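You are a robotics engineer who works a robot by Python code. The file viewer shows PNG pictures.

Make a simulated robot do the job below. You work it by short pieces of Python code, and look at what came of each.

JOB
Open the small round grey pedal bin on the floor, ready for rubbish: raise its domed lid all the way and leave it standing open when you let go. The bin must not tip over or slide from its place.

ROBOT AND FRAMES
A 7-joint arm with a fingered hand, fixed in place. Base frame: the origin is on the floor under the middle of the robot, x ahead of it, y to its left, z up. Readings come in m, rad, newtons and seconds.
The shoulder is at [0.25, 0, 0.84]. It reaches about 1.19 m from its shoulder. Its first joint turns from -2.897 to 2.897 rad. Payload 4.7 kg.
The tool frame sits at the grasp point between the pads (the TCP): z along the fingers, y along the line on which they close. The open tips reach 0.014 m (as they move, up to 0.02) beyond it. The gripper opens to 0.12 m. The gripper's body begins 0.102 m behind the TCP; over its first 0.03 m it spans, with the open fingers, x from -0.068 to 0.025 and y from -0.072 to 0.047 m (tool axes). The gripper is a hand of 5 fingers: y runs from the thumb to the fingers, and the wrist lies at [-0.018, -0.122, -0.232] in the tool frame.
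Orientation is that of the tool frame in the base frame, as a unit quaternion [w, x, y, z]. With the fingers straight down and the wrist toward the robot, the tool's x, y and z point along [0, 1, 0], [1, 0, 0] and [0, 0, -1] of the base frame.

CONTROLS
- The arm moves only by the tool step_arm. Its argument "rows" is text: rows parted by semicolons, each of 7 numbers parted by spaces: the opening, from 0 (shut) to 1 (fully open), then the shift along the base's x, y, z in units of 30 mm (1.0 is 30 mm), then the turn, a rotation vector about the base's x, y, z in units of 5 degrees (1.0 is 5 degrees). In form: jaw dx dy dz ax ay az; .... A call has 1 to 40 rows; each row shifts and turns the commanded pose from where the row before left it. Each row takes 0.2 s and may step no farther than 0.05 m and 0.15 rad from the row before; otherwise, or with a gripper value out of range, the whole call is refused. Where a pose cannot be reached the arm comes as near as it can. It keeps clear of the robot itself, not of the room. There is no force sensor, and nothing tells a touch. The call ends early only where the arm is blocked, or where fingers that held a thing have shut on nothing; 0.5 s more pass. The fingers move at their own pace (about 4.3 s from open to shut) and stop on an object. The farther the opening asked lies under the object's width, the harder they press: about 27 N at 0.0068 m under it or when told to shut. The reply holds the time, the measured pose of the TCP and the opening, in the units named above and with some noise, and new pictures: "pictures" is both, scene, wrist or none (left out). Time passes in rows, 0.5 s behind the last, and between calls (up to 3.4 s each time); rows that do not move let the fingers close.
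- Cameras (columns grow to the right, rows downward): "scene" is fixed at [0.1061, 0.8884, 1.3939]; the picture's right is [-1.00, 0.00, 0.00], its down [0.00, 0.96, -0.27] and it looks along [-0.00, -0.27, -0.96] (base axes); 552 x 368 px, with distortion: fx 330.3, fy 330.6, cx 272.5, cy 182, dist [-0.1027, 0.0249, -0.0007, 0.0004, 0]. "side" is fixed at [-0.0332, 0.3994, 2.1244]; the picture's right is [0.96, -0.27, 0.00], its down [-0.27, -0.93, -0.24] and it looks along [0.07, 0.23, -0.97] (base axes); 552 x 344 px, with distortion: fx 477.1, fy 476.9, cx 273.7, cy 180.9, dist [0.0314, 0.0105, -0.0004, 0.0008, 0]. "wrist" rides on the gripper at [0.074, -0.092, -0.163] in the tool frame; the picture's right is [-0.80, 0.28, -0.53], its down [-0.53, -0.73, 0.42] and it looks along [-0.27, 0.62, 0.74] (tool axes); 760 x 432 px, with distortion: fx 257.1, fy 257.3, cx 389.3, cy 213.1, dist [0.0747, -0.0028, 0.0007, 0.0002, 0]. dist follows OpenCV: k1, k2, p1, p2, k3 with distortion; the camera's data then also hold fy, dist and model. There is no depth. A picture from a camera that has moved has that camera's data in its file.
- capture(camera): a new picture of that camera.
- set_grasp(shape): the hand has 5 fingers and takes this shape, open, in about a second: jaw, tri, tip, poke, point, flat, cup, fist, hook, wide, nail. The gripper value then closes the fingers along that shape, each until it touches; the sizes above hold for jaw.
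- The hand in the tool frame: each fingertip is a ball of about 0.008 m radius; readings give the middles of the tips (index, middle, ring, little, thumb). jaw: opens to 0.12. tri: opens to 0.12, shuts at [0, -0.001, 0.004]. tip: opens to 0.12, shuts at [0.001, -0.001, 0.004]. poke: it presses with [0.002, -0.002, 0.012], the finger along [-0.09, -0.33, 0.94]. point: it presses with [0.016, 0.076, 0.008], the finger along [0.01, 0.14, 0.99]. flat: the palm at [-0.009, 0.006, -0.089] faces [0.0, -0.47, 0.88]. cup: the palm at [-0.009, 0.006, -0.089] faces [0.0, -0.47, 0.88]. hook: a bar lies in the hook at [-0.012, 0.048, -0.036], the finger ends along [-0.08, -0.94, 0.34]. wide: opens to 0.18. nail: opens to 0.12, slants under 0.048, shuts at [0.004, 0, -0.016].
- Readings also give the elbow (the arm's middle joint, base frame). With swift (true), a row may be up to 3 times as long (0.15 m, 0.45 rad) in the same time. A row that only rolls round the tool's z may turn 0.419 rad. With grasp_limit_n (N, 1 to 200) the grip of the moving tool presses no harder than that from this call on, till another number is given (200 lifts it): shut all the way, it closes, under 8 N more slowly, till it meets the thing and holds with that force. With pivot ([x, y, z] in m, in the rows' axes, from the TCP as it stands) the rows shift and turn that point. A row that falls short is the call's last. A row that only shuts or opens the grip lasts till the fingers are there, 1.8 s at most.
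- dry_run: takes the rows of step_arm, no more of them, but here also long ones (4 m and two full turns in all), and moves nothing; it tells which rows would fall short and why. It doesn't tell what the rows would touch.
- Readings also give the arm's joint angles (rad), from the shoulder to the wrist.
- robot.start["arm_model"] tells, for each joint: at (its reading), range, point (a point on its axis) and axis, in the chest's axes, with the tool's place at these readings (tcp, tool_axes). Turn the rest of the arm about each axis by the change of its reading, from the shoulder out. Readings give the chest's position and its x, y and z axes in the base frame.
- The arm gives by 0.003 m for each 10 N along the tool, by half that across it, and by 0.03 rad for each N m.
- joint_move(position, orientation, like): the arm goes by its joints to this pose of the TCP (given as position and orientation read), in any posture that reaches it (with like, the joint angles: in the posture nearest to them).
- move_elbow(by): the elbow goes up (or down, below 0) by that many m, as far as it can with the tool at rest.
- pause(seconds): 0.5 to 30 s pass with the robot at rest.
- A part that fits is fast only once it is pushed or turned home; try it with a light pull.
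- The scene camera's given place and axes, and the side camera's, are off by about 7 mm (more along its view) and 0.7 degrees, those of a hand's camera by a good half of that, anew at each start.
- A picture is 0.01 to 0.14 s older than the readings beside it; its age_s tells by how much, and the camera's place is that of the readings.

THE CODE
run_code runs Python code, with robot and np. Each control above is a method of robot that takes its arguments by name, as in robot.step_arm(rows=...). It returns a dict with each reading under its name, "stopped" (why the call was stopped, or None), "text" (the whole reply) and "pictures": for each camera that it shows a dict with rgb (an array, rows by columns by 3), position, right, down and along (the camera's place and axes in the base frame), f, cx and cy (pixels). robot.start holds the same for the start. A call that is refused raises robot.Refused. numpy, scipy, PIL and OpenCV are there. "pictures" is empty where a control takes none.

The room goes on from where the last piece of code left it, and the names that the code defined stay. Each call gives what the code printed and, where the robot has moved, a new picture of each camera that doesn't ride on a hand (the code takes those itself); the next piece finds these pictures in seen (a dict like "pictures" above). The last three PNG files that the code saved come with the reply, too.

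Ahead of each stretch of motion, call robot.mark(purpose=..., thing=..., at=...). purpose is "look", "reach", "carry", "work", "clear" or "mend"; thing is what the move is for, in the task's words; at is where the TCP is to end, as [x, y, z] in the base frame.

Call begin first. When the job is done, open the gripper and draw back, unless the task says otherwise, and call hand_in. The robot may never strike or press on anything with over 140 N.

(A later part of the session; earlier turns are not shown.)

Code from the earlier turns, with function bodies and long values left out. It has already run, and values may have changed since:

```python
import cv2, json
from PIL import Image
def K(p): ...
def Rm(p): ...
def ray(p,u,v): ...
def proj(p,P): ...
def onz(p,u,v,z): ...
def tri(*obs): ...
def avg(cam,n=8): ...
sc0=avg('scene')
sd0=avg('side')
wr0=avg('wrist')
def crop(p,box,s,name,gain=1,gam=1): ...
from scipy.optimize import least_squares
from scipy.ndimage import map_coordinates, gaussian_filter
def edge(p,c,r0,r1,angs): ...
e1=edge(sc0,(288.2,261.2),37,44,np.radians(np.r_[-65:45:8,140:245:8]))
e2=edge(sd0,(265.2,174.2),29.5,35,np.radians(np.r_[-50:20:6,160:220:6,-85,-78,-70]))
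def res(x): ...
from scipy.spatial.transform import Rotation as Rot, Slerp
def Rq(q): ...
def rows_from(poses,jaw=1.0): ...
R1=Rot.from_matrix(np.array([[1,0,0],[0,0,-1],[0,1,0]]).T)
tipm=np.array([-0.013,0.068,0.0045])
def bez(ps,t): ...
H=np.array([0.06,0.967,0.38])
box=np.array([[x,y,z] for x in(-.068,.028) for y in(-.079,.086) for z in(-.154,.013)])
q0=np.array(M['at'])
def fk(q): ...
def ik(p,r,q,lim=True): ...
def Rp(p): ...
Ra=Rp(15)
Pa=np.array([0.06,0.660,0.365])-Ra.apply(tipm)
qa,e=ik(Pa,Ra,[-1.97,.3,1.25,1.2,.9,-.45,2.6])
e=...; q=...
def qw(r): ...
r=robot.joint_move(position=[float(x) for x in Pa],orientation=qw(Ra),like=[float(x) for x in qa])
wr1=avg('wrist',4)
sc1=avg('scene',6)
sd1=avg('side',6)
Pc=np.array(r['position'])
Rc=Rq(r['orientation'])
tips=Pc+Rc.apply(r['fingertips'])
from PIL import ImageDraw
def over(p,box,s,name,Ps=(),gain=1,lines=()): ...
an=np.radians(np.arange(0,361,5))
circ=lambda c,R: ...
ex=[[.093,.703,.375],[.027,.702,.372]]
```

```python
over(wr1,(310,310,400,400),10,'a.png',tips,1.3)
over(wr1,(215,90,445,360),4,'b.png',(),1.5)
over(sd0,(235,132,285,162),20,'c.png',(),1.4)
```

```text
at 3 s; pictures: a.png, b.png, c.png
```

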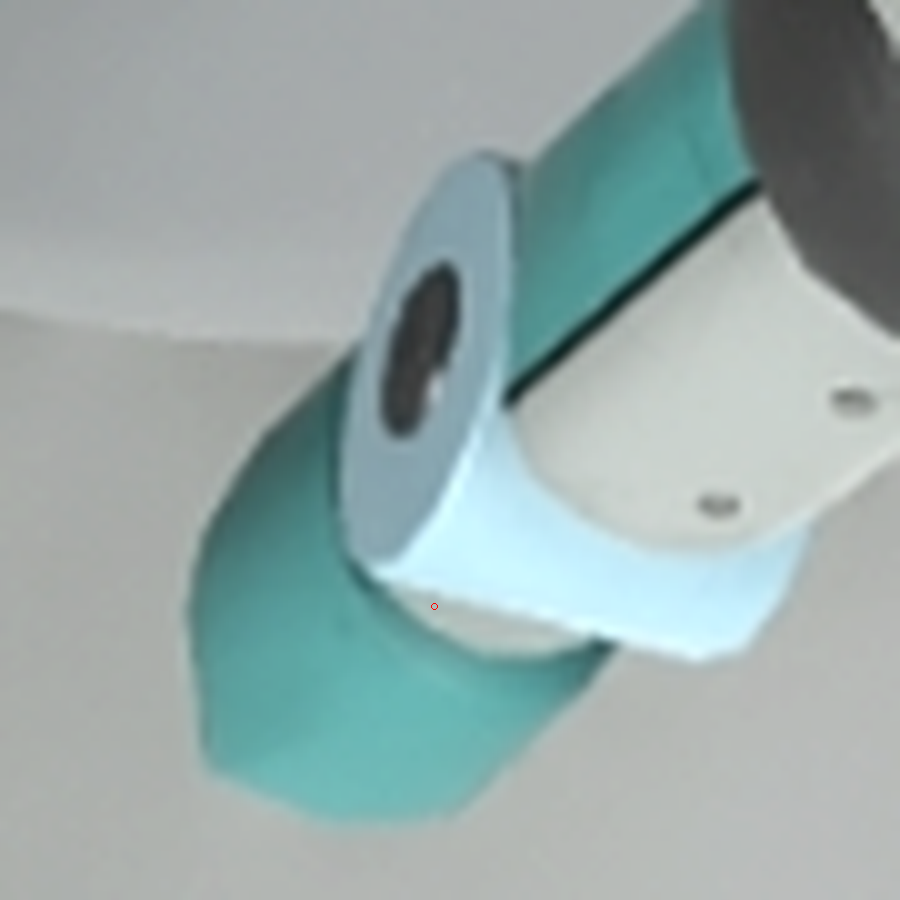

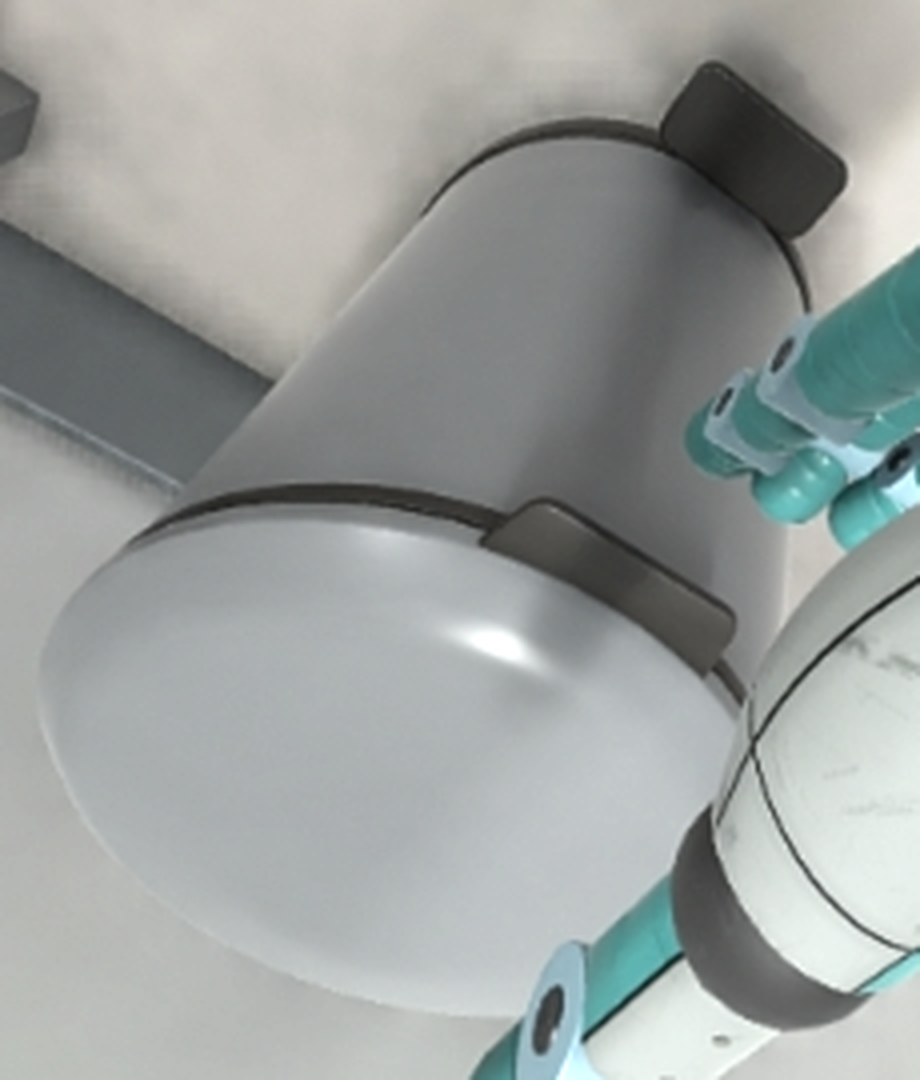

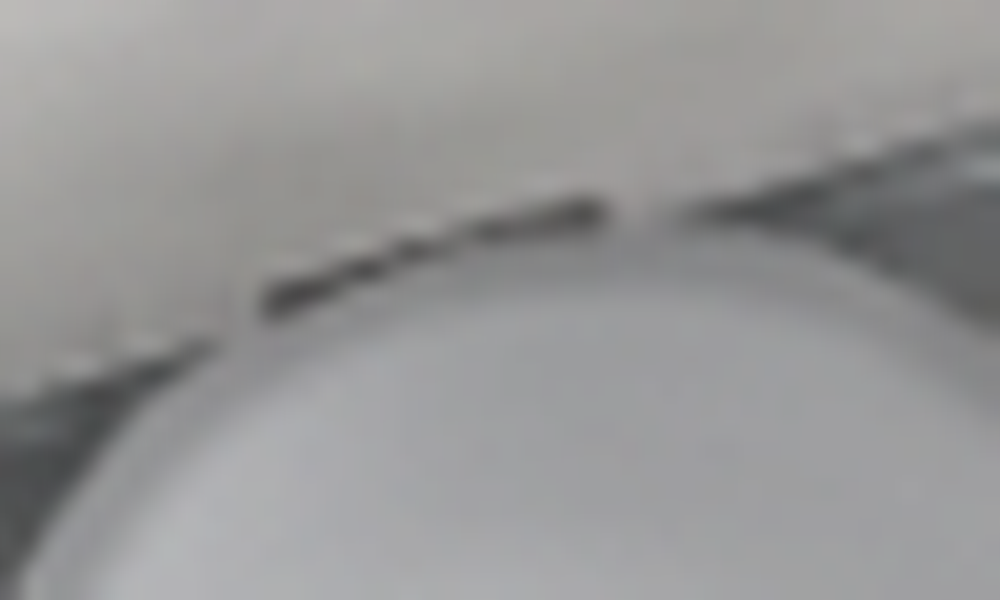

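```python
def px(box,s,x,y): return (box[0]+x/s-.5,box[1]+y/s-.5)
def corr(p,c):
    p=dict(p);R=Rm(p); p['position']=np.array(p['position'])+R.T@c[:3]
    R=Rot.from_rotvec(c[3:]).as_matrix()@R; p['right'],p['down'],p['along']=R; return p
A=lambda x,y:px((300,160),7,x,y);B=lambda x,y:px((258,160),12,x,y);Cc=lambda x,y:px((250,190),14,x,y);D=lambda x,y:px((215,90),4,x,y)
E=lambda x,y:px((255,192),22,x,y);F=lambda x,y:px((0,280),6,x,y);G=lambda x,y:px((210,125),8,x,y)
def resid(x,v=False):
    cs,cd,cw=x[:6],x[6:12],x[12:18]
    cx,cy,zl,Rl,zt,L,w,yaw,Rb,Rr,zr,yw,zp,Lp,wp=x[18:]
    sc,sd,w1,w0=corr(sc0,cs),corr(sd0,cd),corr(wr1,cw),corr(wr0,cw)
    o={}
    o['prior']=np.r_[cs[:3]/[.005,.005,.009],cs[3:]/.009,cd[:3]/[.005,.005,.009],cd[3:]/.009,cw[:3]/[.003,.003,.005],cw[3:]/.005]
    f=lambda p,P,uv,s:(proj(p,np.array(P))[0]-uv)/s
    o['tips']=np.r_[f(sc,tips[2],B(474,436),.5),f(sc,tips[3],B(546,346),.5),f(sc,tips[4],B(370,458),.7),
      f(sd,tips[1],Cc(385,457),.5),f(sd,tips[2],Cc(314,494),.5),f(sd,tips[4],Cc(397,224),.5),
      f(w1,tips[0],A(670,278),1),f(w1,tips[1],A(784,366),1),f(w1,tips[2],A(917,420),1),f(w1,tips[4],px((310,310),10,385,625),2)]
    T=lambda a,b,z:np.array([cx,cy,0])+Rot.from_rotvec([0,0,yaw]).apply([a,b,z])
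    o['tab']=np.r_[f(sc,T(w,-L,zt),(277.1,213.6),.5),f(sc,T(-w,-L,zt),(298.3,213.6),.5),f(sd,T(w,-L,zt),(284.3,207),.6),f(sd,T(-w,-L,zt),(267.7,212.3),.6),f(w1,T(w,-L,zt),A(357,377),1),f(w1,T(-w,-L,zt),A(703,600),1)]
    def cr(p,uvs,z,R,s): return np.array([(np.hypot(*(onz(p,u,v_,z)[:2]-[cx,cy]))-R)/s for u,v_ in uvs])
    o['lid']=np.r_[cr(sc,e1[::2],zl,Rl,.0015),cr(sd,e2[::2],zl,Rl,.002)]
    o['base']=np.r_[cr(w1,[D(450,178),D(500,139),D(550,122),D(600,118),D(645,124),D(803,275)],0.0,Rb,.002),cr(w0,[F(400,236),F(450,305),F(470,390),F(455,480)],0,Rb,.003),cr(sd,[G(258,660),G(300,717),G(400,765),G(630,692)],0.0,Rb,.004)]
    o['ring']=cr(w1,[D(150,527),D(200,502),D(260,487),D(330,482),D(400,487),D(480,504),D(735,675)],zr,Rr,.001)
    o['tie']=np.array([(Rr-Rl)/.003,(Rb-Rl)/.003,(zl-zt)/.008])
    o['wall']=np.array([(onz(w1,*D(10,224),0)[1]-yw)/.003,(onz(w1,*D(270,377),0)[1]-yw)/.003,(onz(sc,*px((228,195),8,100,928),0)[1]-yw)/.003,(onz(sc,*px((228,195),8,900,926),0)[1]-yw)/.003,(onz(sd,*G(20,350),0)[1]-yw)/.003,(onz(sd,*G(900,100),0)[1]-yw)/.003])
    o['pedal']=np.r_[f(sd,T(wp,-Lp,zp),E(728,755),.7),f(sd,T(-wp,-Lp,zp),E(275,895),.7),f(w1,T(wp,-Lp,zp),D(712,52),1),f(w1,T(-wp,-Lp,zp),D(857,174),1),f(w0,T(wp,-Lp,zp),F(605,568),1.5)]
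    if v:
        for k in o: print(k,np.round(o[k],1))
    return np.concatenate(list(o.values()))
x0=np.r_[np.zeros(18),.07,.86,.37,.123,.37,.144,.033,0,.123,.123,.35,1.04,.03,.165,.045]
s=least_squares(resid,x0,loss='soft_l1',f_scale=1.5,x_scale=.01);resid(s.x,True)
sd_=np.sqrt(np.diag(np.linalg.inv(s.jac.T@s.jac)))
for n,a,b in zip('cx,cy,zl,Rl,zt,L,w,yaw,Rb,Rr,zr,yw,zp,Lp,wp'.split(','),s.x[18:],sd_[18:]):print(n,round(a,4),round(b,4))
cs,cd,cw=s.x[:6],s.x[6:12],s.x[12:18];fit=s.x
print(tri((corr(sc0,cs),*px((228,195),8,390,860)),(corr(sd0,cd),*px((235,132),20,605,192))))
print(tri((corr(sc0,cs),*px((228,195),8,595,860)),(corr(sd0,cd),*px((235,132),20,258,292))))
```

```text
prior [-0.5  1.2  0.6  0.7  1.1 -0.2  0.2  0.5  0.2 -0.6 -0.4 -0.8  1.3  0.5 -0.1 -0.2 -0.6 -1.3]
tips [ 0.2 -0.1 -0.1  0.3 -0.1  1.1 -0.1  0.6  0.4  0.5  0.7  1.   0.2  1.1  0.4  0.5  0.2  0.5 -0.8 -2.2]
tab [ 0.1 -0.3 -0.3 -0.4 -0.2 -0.2 -0.7 -1.  -0.3  0.2  0.3 -0.5]
lid [ 0.1  0.3 -0.1  0.2 -0.4  0.1  0.  -0.3  0.2  0.2 -0.1  0.2 -0.1 -0.2  5.  -0.4 -0.4 -0.6 -0.2  0.4  1.5  0.5 -6.4 -0.3 -0.4  1.3 -0.6]
base [ 0.2 -0.1 -0.3 -0.3 -0.1 -1.2 -0.3 -0.5 -0.   0.6  0.7  1.2  0.6  1. ]
ring [-0.1  0.  -0.1 -0.1  0.   0.2 -0.1]
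tie [-0.5 -0.1  0.5]
wall [-0.  -0.5  0.1  0.3 -0.3  0.3]
pedal [-0.1  0.3  0.  -0.3 -0.5 -0.2  0.5 -0.3 -0.6  0.3]
cx 0.0706 0.0008
cy 0.8576 0.0013
zl 0.3581 0.0056
Rl 0.1249 0.001
zt 0.3544 0.0018
L 0.1459 0.0012
w 0.0332 0.0007
yaw -0.0017 0.0055
Rb 0.1245 0.0014
Rr 0.1235 0.0013
zr 0.3366 0.0021
yw 1.043 0.002
zp 0.0427 0.0106
Lp 0.1763 0.0028
wp 0.0469 0.0012
(array([0.1062, 0.9797, 0.3627]), [np.float64(0.0012547201433082402), np.float64(0.0012547201433082856)])
(array([0.0333, 0.9785, 0.3678]), [np.float64(0.0015791976835526802), np.float64(0.001579197683552556)])
at 3 s; pictures: none, as the robot has not moved
```

```python
cmd=(Pa.copy(),Ra)
t0=Pa+Ra.apply(tipm)
tp=[bez([t0,[.066,.675,.335],[.0706,.695,.331],[.0706,.7195,.333]],t) for t in (.17,.38,.58,.76,.91,1)]
poses=[cmd]+[(t-Ra.apply(tipm),Ra) for t in tp]
Hh=np.array([.0706,.979,.352])
def lidpt(a,rad,n,H=None):
    H=Hh if H is None else H
    a=np.radians(a);return H+rad*np.array([0,-np.cos(a),np.sin(a)])+n*np.array([0,np.sin(a),np.cos(a)])
def arcpose(a,rad=.258,H=None):
    R=Rp(15-20*max(a,0)/100);return (lidpt(a,rad,-.010,H)-R.apply(tipm),R)
d=robot.dry_run(rows=rows_from(poses+[arcpose(a) for a in range(0,101,4)]));print(d['text'])
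if 'row' not in str(d['would fall short']) or 'no row' in str(d['would fall short']):
    robot.mark(purpose='reach',thing="pedal bin's lid (front tab)",at=[float(x) for x in poses[-1][0]])
    r=robot.step_arm(rows=rows_from(poses));cmd=poses[-1];print(r['text'],r['stopped'])
    def tipsof(r): return np.array(r['position'])+Rq(r['orientation']).apply(r['fingertips'])
    print(tipsof(r))
    wr2=corr(avg('wrist',4),cw)
    def tabline(a,H=None): return [lidpt(a,rr,.0024,H)+[x,0,0] for rr,x in((.243,.036),(.2673,.033),(.2673,-.033),(.243,-.036))]
    over(wr2,(320,110,480,250),7,'a.png',tipsof(r),1.4,[tabline(0),circ([.0706,.8576,.3366],.1235)])
```

```text
every row is in reach
fingertips at the last pose, as now bent (base frame): [[0.09, 1.014, 0.608], [0.07, 1.015, 0.608], [0.05, 1.01, 0.607], [0.032, 0.988, 0.607], [0.083, 1.001, 0.744]]
Traceback (most recent call last):
  File "code11", line 12, in <module>
    if 'row' not in str(d['would fall short']) or 'no row' in str(d['would fall short']):
                        ~^^^^^^^^^^^^^^^^^^^^
KeyError: 'would fall short'
at 3 s; pictures: scene, side
```

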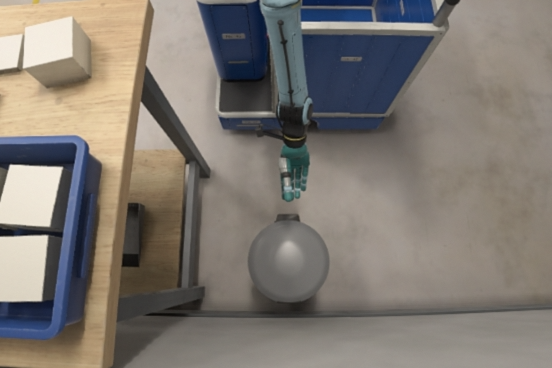

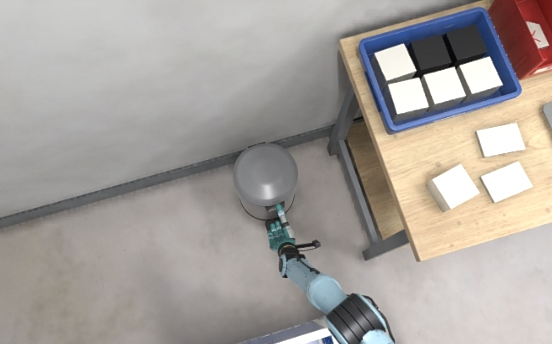

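```python
def tipsof(r): return np.array(r['position'])+Rq(r['orientation']).apply(r['fingertips'])
def tabline(a,H=None): return [lidpt(a,rr,.0024,H)+[x,0,0] for rr,x in((.243,.036),(.2673,.033),(.2673,-.033),(.243,-.036))]
robot.mark(purpose='reach',thing="pedal bin's lid (front tab)",at=[float(x) for x in poses[-1][0]])
r=robot.step_arm(rows=rows_from(poses));cmd=poses[-1];print(r['text'],r['stopped'])
print(tipsof(r))
wr2raw=avg('wrist',4);wr2=corr(wr2raw,cw)
over(wr2,(320,110,480,250),7,'a.png',tipsof(r),1.4,[tabline(0),circ([.0706,.8576,.3366],.1235)])
```

```text
clock: 4.6
position: [0.0818, 0.7314, 0.3988]
orientation: [-0.609, 0.793, 0.0, 0.0]
finger_gap: 0.1201
shape: jaw
fingertips: [[0.007, 0.0685, 0.0045], [-0.0132, 0.0678, 0.0046], [-0.0331, 0.0696, 0.0008], [-0.0516, 0.0668, -0.0223], [0.0002, -0.069, 0.0032]]
joint angles: [-1.901, 0.541, 1.244, 0.934, 0.761, -0.293, 2.667]
elbow: [0.135, 0.3383, 0.956]
joints allow a turn about the tool's z of: [0.175, -6.109]
chest position: [0.2491, -0.0001, 0.8395]
chest axes: [[1.0, 0.0, -0.0001], [0.0, 1.0, -0.0002], [0.0001, 0.0002, 1.0]] None
[[0.0888 0.7181 0.3315]
 [0.0686 0.7183 0.3321]
 [0.0487 0.7142 0.3314]
 [0.0302 0.6926 0.34  ]
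 [0.082  0.7523 0.4646]]
at 5 s; pictures: scene, side, a.png
```

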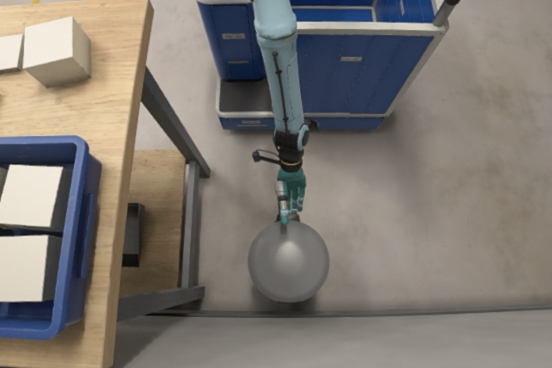

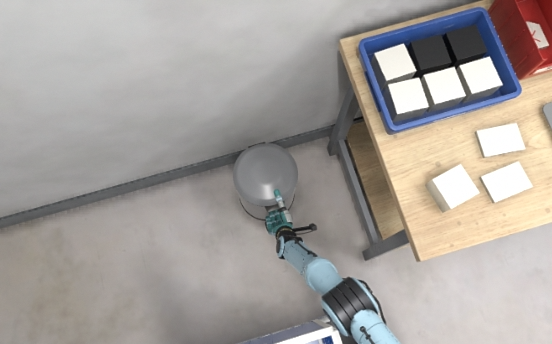

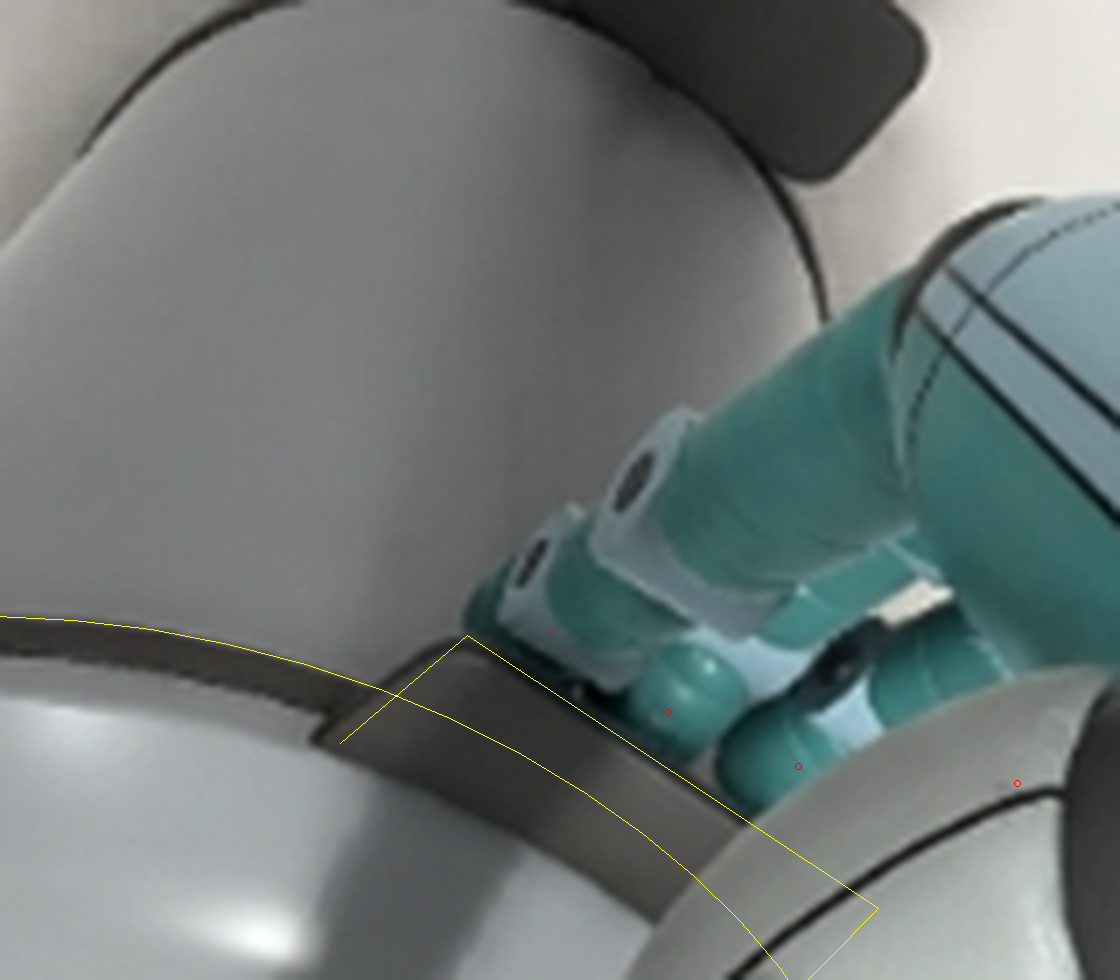

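```python
angs=[-1,1,4,8,13,18,23,28,33,38,42,45]
poses=[cmd]+[arcpose(a,.2585 if a<2 else .2575) for a in angs]
robot.mark(purpose='work',thing="pedal bin's lid",at=[float(x) for x in poses[-1][0]])
r=robot.step_arm(rows=rows_from(poses));cmd=poses[-1];print(r['text'],r['stopped'])
print(tipsof(r),cmd[0])
wr3raw=avg('wrist',4);wr3=corr(wr3raw,cw)
def lidcirc(a,n=0,H=None): return [lidpt(a,.1214+.125*np.cos(t),n,H)+[.125*np.sin(t),0,0] for t in an]
over(wr3,(150,0,500,300),4,'b.png',tipsof(r),1.4,[tabline(45),lidcirc(45),circ([.0706,.8576,.3366],.1235),circ([.0706,.8576,0],.1245)])
over(wr3,(340,160,460,260),8,'a.png',(),1.6)
```

```text
clock: 7.7
position: [0.0833, 0.7913, 0.5936]
orientation: [-0.669, 0.744, 0.0, -0.001]
finger_gap: 0.1177
shape: jaw
fingertips: [[0.007, 0.0685, 0.0045], [-0.0134, 0.0693, 0.0043], [-0.0331, 0.0696, 0.0008], [-0.0516, 0.0668, -0.0223], [-0.0002, -0.0694, 0.0017]]
joint angles: [-1.881, 0.3, 1.107, 1.126, 0.881, -0.29, 2.496]
elbow: [0.1526, 0.3051, 1.0718]
joints allow a turn about the tool's z of: [0.175, -5.934]
chest position: [0.2492, -0.0001, 0.8395]
chest axes: [[1.0, 0.0, -0.0001], [0.0, 1.0, -0.0002], [0.0001, 0.0002, 1.0]] None
[[0.0902 0.7885 0.525 ]
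 [0.0698 0.7882 0.5243]
 [0.0501 0.7847 0.5244]
 [0.0316 0.762  0.5296]
 [0.0832 0.8003 0.6624]] [0.0836 0.7925 0.5951]
at 8 s; pictures: scene, side, b.png, a.png
```

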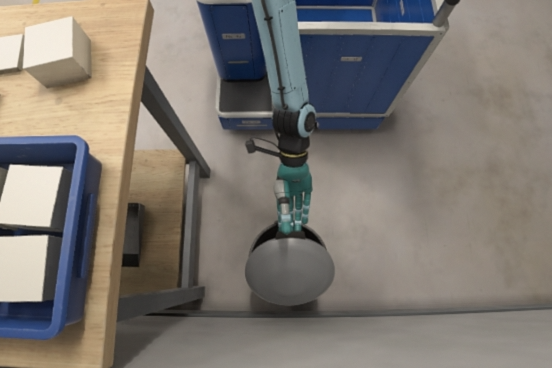

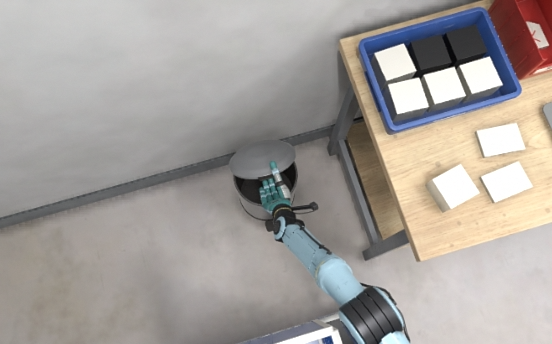

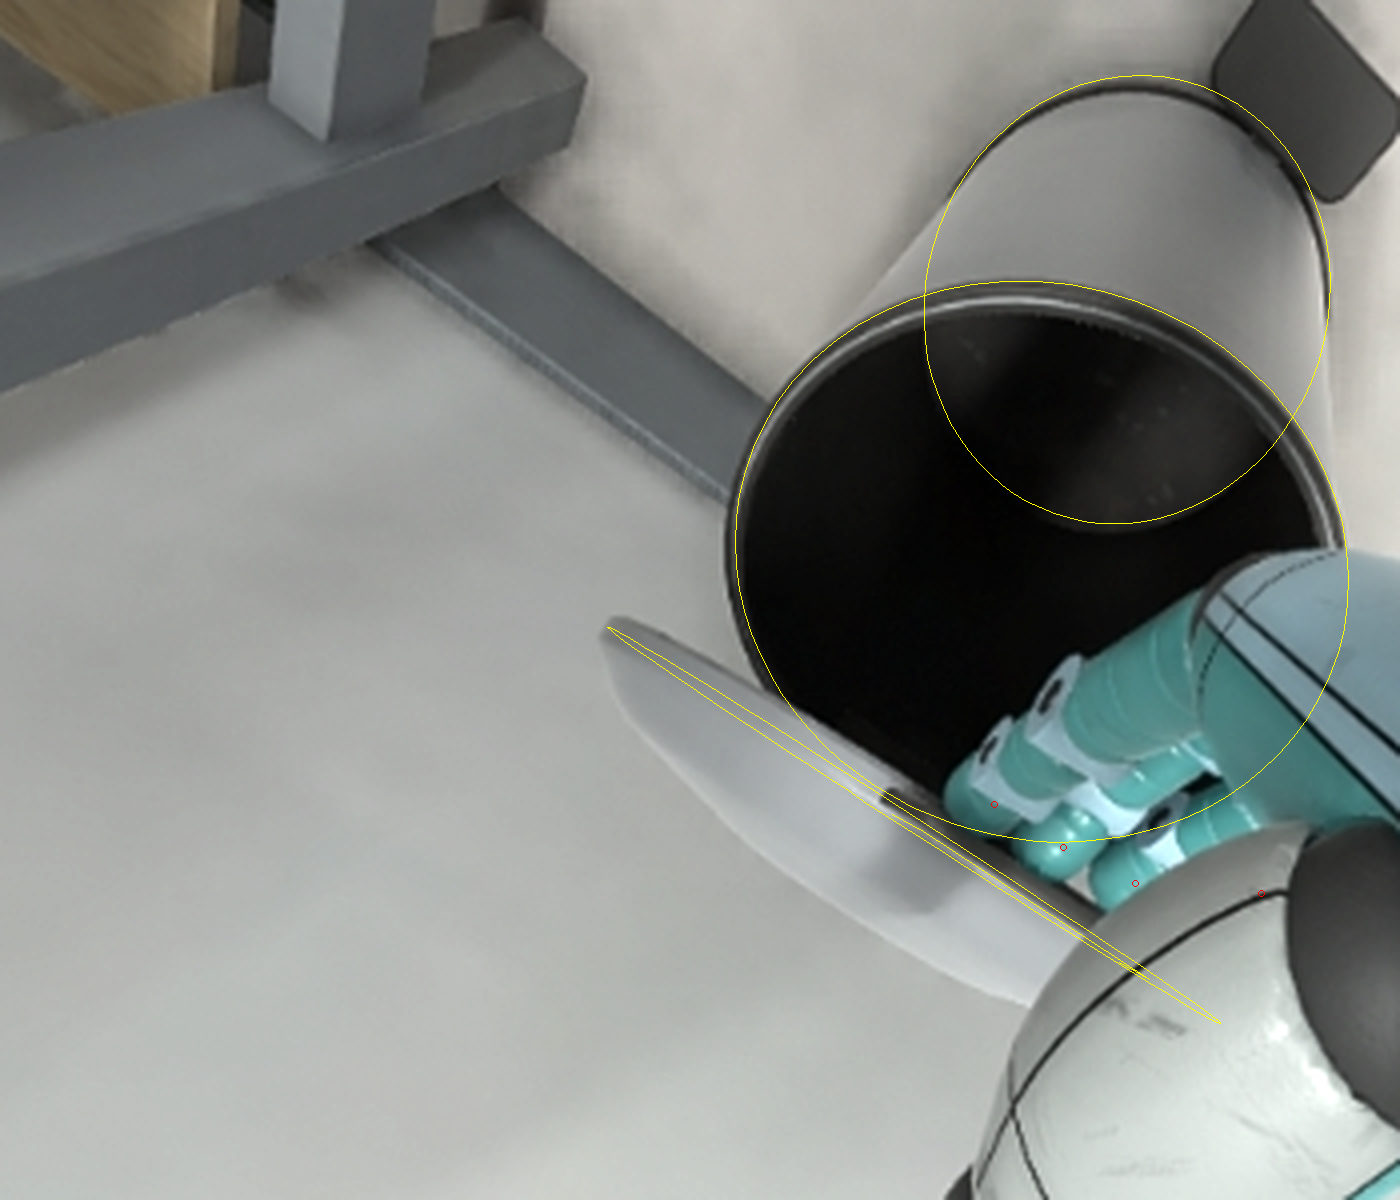

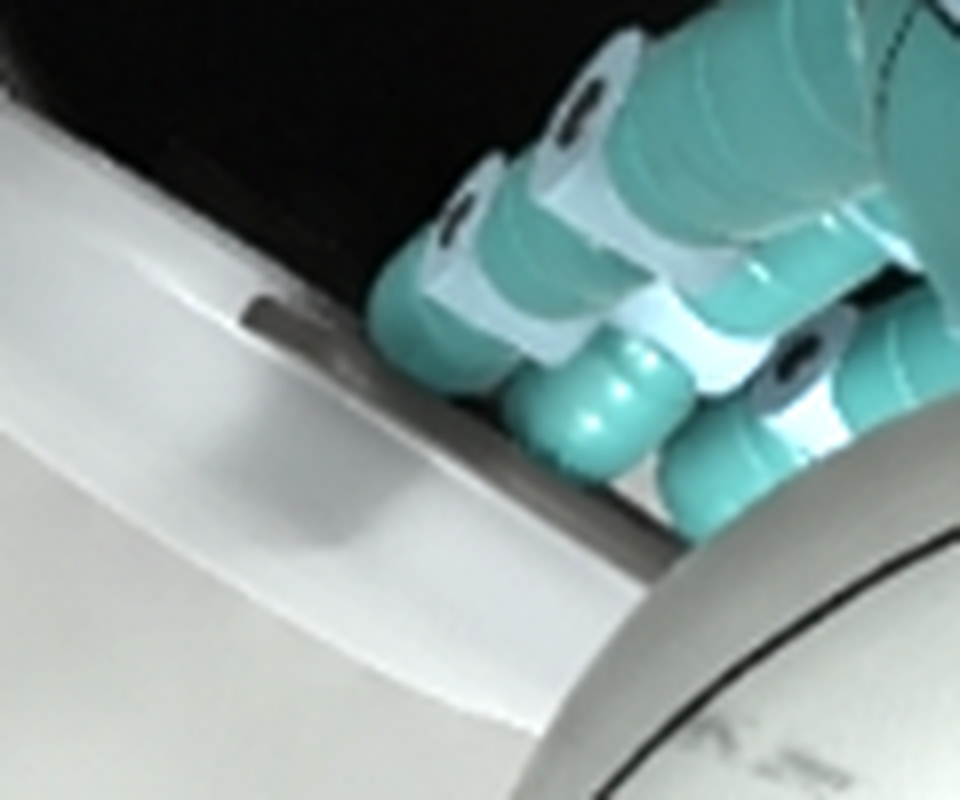

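```python
sc3=corr(avg('scene',6),cs);sd3=corr(avg('side',6),cd)
base=[circ([.0706,.8576,.3366],.1235),circ([.0706,.8576,0],.1245)]
over(sc3,(238,205,343,315),9,'a.png',tipsof(r),1.5,[tabline(45),lidcirc(45)])
over(sd3,(220,130,310,240),8,'b.png',tipsof(r),1.3,[tabline(45),lidcirc(45)]+base)
over(corr(sd0,cd),(220,130,310,240),8,'c.png',(),1.3,[tabline(0),lidcirc(0)]+base)
```

```text
at 8 s; pictures: a.png, b.png, c.png
```

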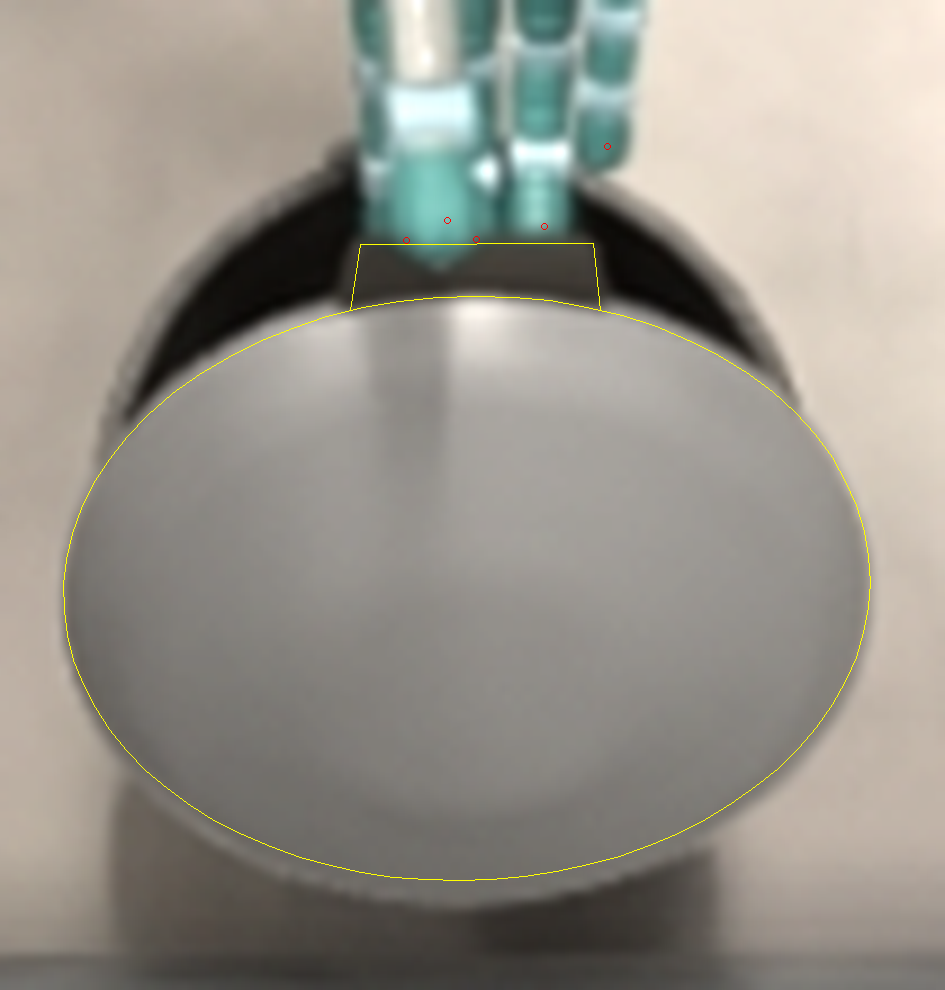

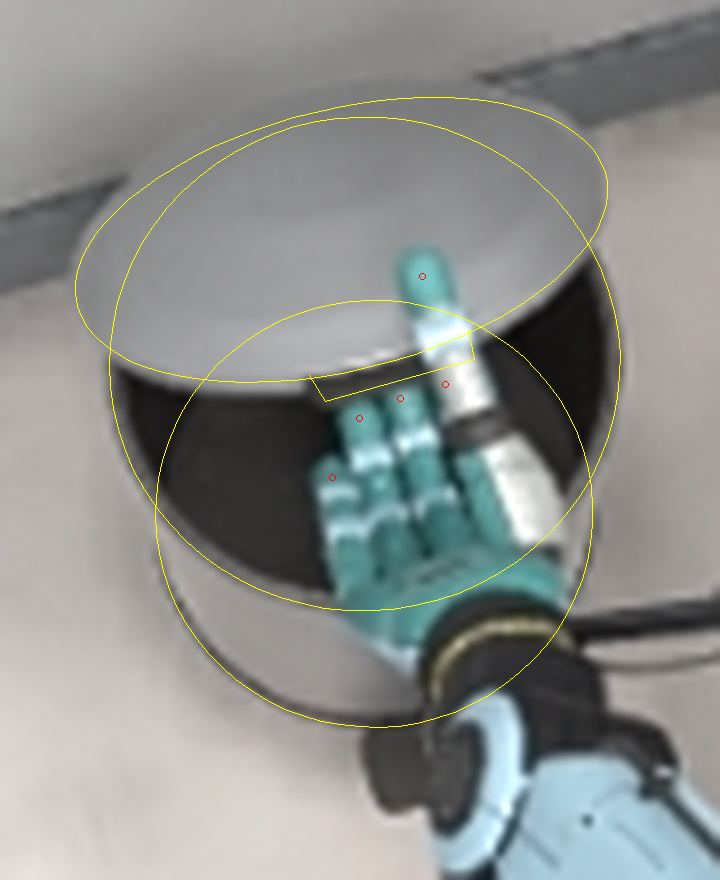

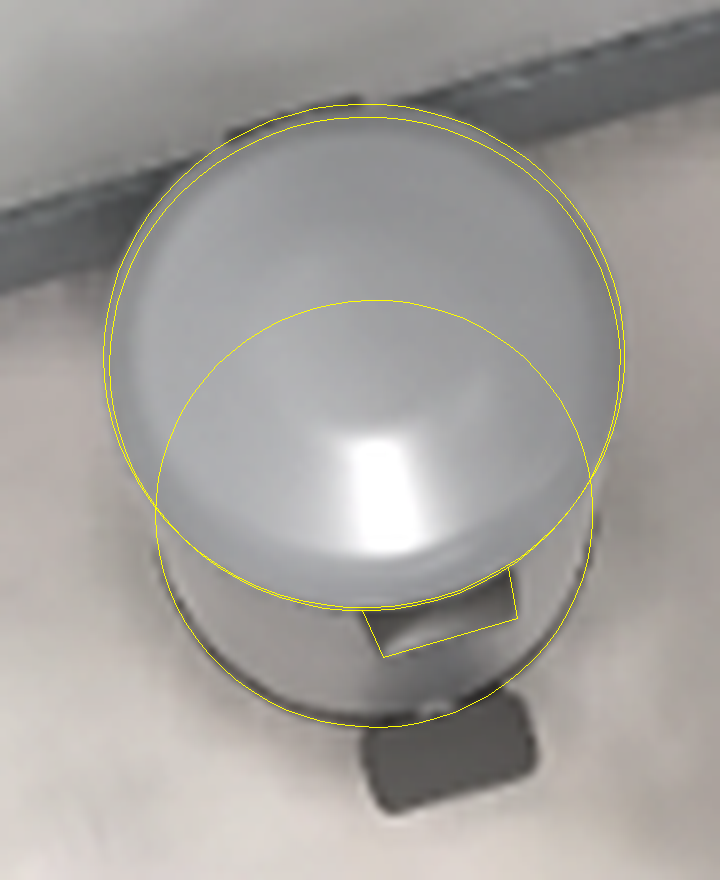

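```python
angs=[48,52,57,62,67,71,75,78,80.5,82.5,84]
poses=[cmd]+[arcpose(a,.2575) for a in angs]
robot.mark(purpose='work',thing="pedal bin's lid",at=[float(x) for x in poses[-1][0]])
r=robot.step_arm(rows=rows_from(poses));cmd=poses[-1];print(r['text'],r['stopped'])
print(tipsof(r),cmd[0])
wr4raw=avg('wrist',4);wr4=corr(wr4raw,cw)
over(wr4,(200,0,500,280),4,'b.png',tipsof(r),1.4,[tabline(84),lidcirc(84)]+base)
over(wr4,(340,160,460,260),8,'a.png',(),1.6)
```

```text
clock: 10.5
position: [0.085, 0.9358, 0.6742]
orientation: [0.717, -0.697, 0.002, 0.0]
finger_gap: 0.1183
shape: jaw
fingertips: [[0.007, 0.0695, 0.0032], [-0.0136, 0.0677, 0.0041], [-0.0331, 0.0696, 0.0008], [-0.0516, 0.0668, -0.0223], [-0.0002, -0.0694, 0.0017]]
joint angles: [-1.826, 0.578, 0.773, 0.977, 1.035, -0.241, 2.272]
elbow: [0.1557, 0.3691, 1.0564]
joints allow a turn about the tool's z of: [0.175, -5.934]
chest position: [0.2491, -0.0001, 0.8395]
chest axes: [[1.0, 0.0, -0.0001], [0.0, 1.0, -0.0002], [0.0001, 0.0002, 1.0]] None
[[0.0918 0.9409 0.6048]
 [0.0712 0.9419 0.6067]
 [0.0517 0.9387 0.6047]
 [0.0332 0.9155 0.6069]
 [0.085  0.9355 0.7436]] [0.0836 0.9355 0.6749]
at 10 s; pictures: scene, side, b.png, a.png
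```

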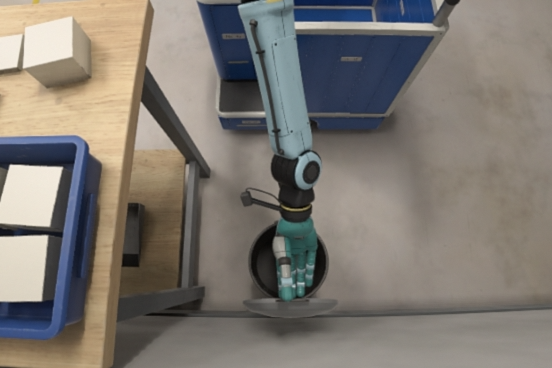

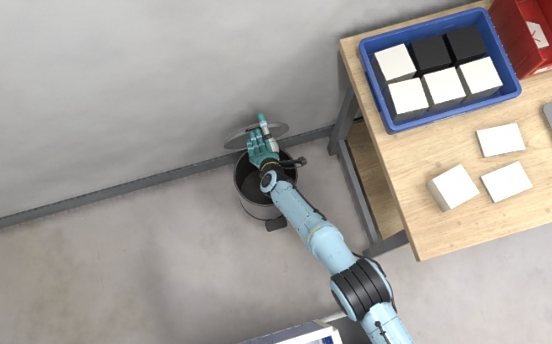

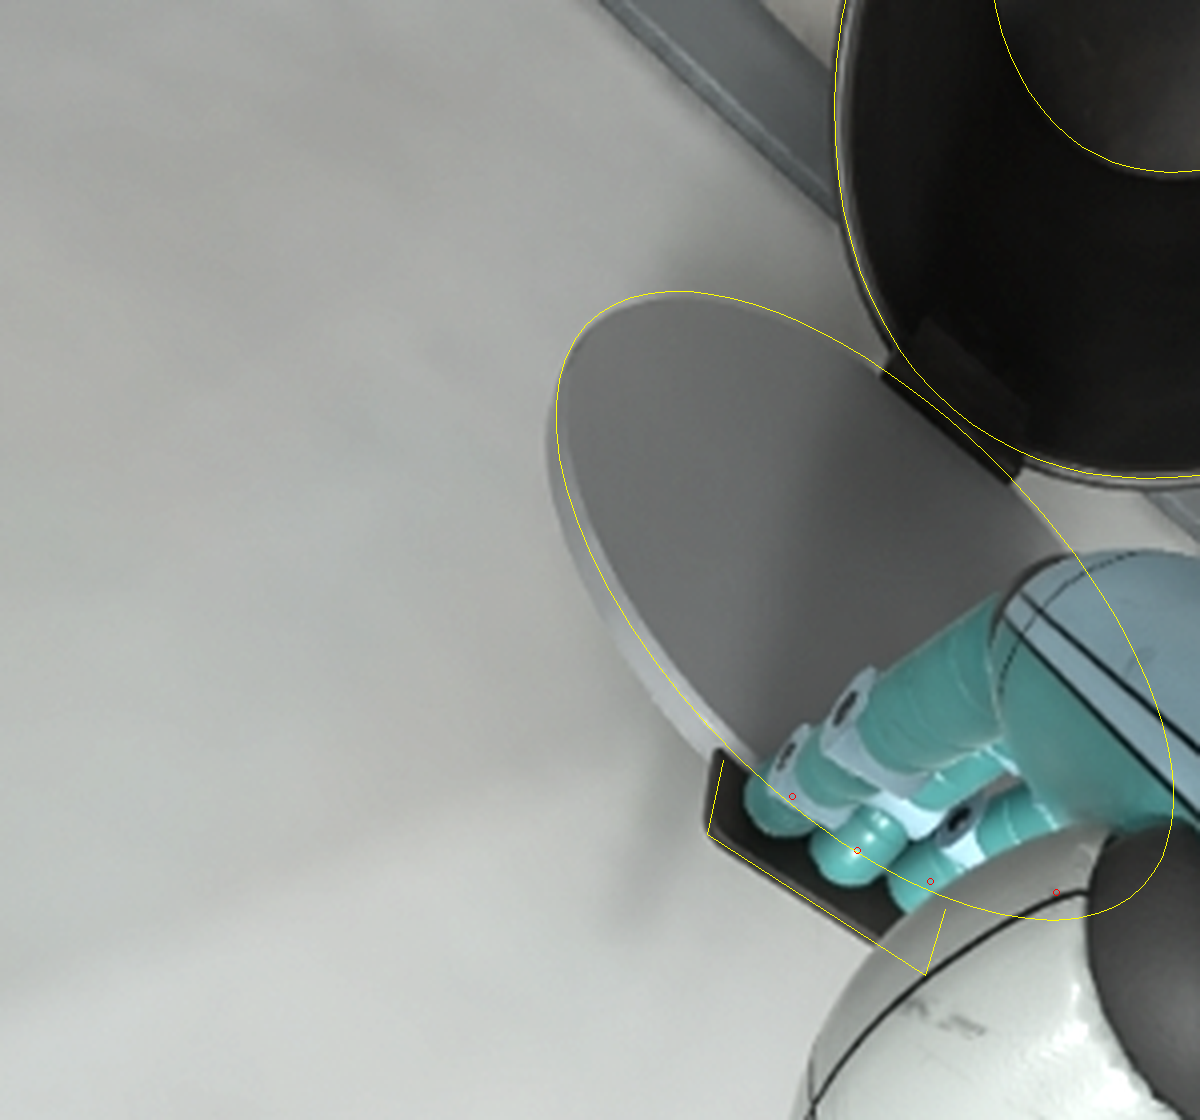

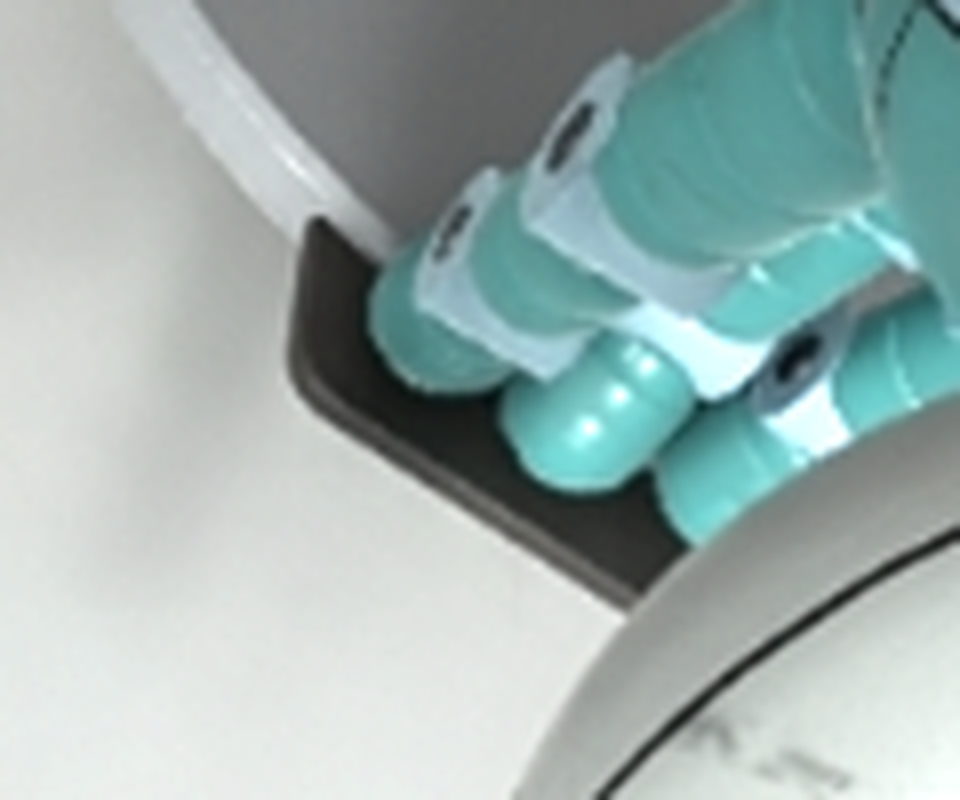

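```python
sc4=corr(avg('scene',8),cs);sd4=corr(avg('side',8),cd)
def shift(a,b,box):
    g=lambda p:cv2.GaussianBlur(cv2.cvtColor(p['rgb'],cv2.COLOR_RGB2GRAY).astype(np.float32),(0,0),.7)
    ga,gb=g(a),g(b);v,u=np.mgrid[box[1]:box[3],box[0]:box[2]]
    f=lambda x:(map_coordinates(gb.astype(float),[v+x[1],u+x[0]],order=3)*x[2]+x[3]-ga[v,u]).ravel()
    return least_squares(f,[0.01,0.01,1,0],diff_step=None).x[:2]
print('rim side',shift(sd3,sd4,(232,186,252,204)),'base side',shift(sd3,sd4,(240,208,262,224)),'rim scene L',shift(sc3,sc4,(252,222,272,238)),'R',shift(sc3,sc4,(316,228,326,238)))
over(sc4,(233,205,343,325),8,'a.png',tipsof(r),1.5,[tabline(84),lidcirc(84),base[0]])
over(sd4,(215,105,310,240),7,'b.png',tipsof(r),1.3,[tabline(84),lidcirc(84)]+base)
# skirting: front top edge and wall edge
W=lambda x,y:px((200,0),4,x,y)
o,dd=ray(wr4,*W(700,75));Pf=o+dd*(1.043-o[1])/dd[1];print(Pf,onz(wr4,*W(700,98),Pf[2]),onz(wr4,*W(800,36),0))
```

```text
rim side [0.1583 0.0811] base side [-0.0097  0.0057] rim scene L [ 0.3224 -0.4111] R [0.9642 0.7541]
[0.2448 1.043  0.1245] [0.24   1.0514 0.1245] [0.2203 1.042  0.    ]
at 10 s; pictures: a.png, b.png
```

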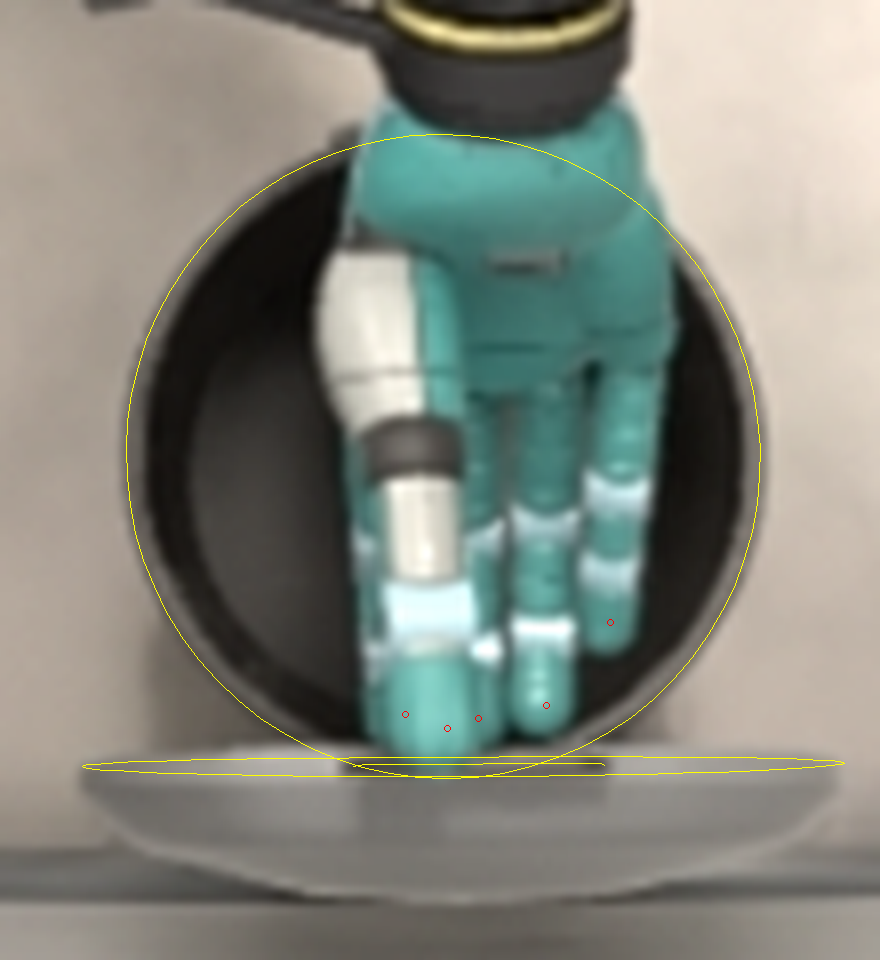

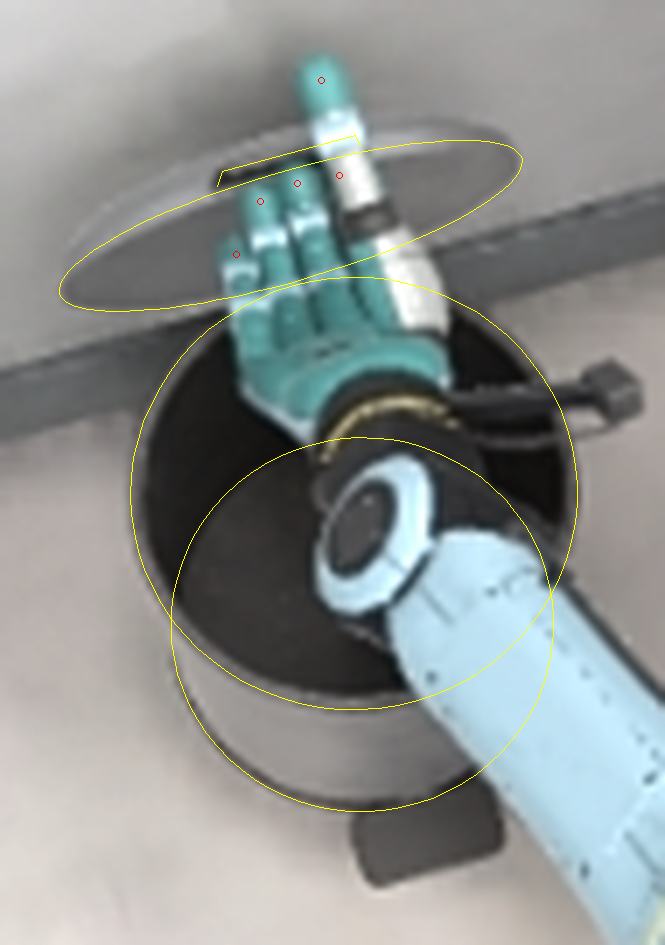

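```python
angs=[85.5,87,88.5,90,91,92]
poses=[cmd]+[arcpose(a,.2575) for a in angs]
robot.mark(purpose='work',thing="pedal bin's lid",at=[float(x) for x in poses[-1][0]])
r=robot.step_arm(rows=rows_from(poses));cmd=poses[-1];print(r['text'],r['stopped'])
print(tipsof(r),cmd[0])
def look(a):
    w=corr(avg('wrist',4),cw);sc=corr(avg('scene',8),cs);sd=corr(avg('side',8),cd)
    print('rim side',shift(sd4,sd,(232,176,270,210)),'base side',shift(sd4,sd,(240,210,280,234)))
    over(w,(200,0,500,280),3,'b.png',tipsof(r),1.4,[tabline(a),lidcirc(a)]+base)
    over(sc,(233,205,343,345),7,'a.png',tipsof(r),1.5,[tabline(a),lidcirc(a),base[0]])
    return w,sc,sd
wr5,sc5,sd5=look(92)
```

```text
clock: 12.3
position: [0.0835, 0.9703, 0.6773]
orientation: [0.727, -0.687, 0.002, 0.0]
finger_gap: 0.1183
shape: jaw
fingertips: [[0.007, 0.0695, 0.0032], [-0.0136, 0.0677, 0.0041], [-0.0331, 0.0696, 0.0008], [-0.0516, 0.0668, -0.0223], [-0.0002, -0.0694, 0.0017]]
joint angles: [-1.817, 0.675, 0.691, 0.922, 1.07, -0.234, 2.227]
elbow: [0.152, 0.3872, 1.0371]
joints allow a turn about the tool's z of: [0.175, -5.76]
chest position: [0.2492, -0.0001, 0.8395]
chest axes: [[1.0, 0.0, -0.0001], [0.0, 1.0, -0.0003], [0.0001, 0.0003, 1.0]] None
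[[0.0903 0.9774 0.6081]
 [0.0697 0.9783 0.61  ]
 [0.0502 0.9751 0.608 ]
 [0.0317 0.952  0.6095]
 [0.0835 0.9681 0.7467]] [0.0836 0.9695 0.6773]
rim side [-0.0817  0.1252] base side [-0.0012  0.0119]
at 12 s; pictures: scene, side, b.png, a.png
```

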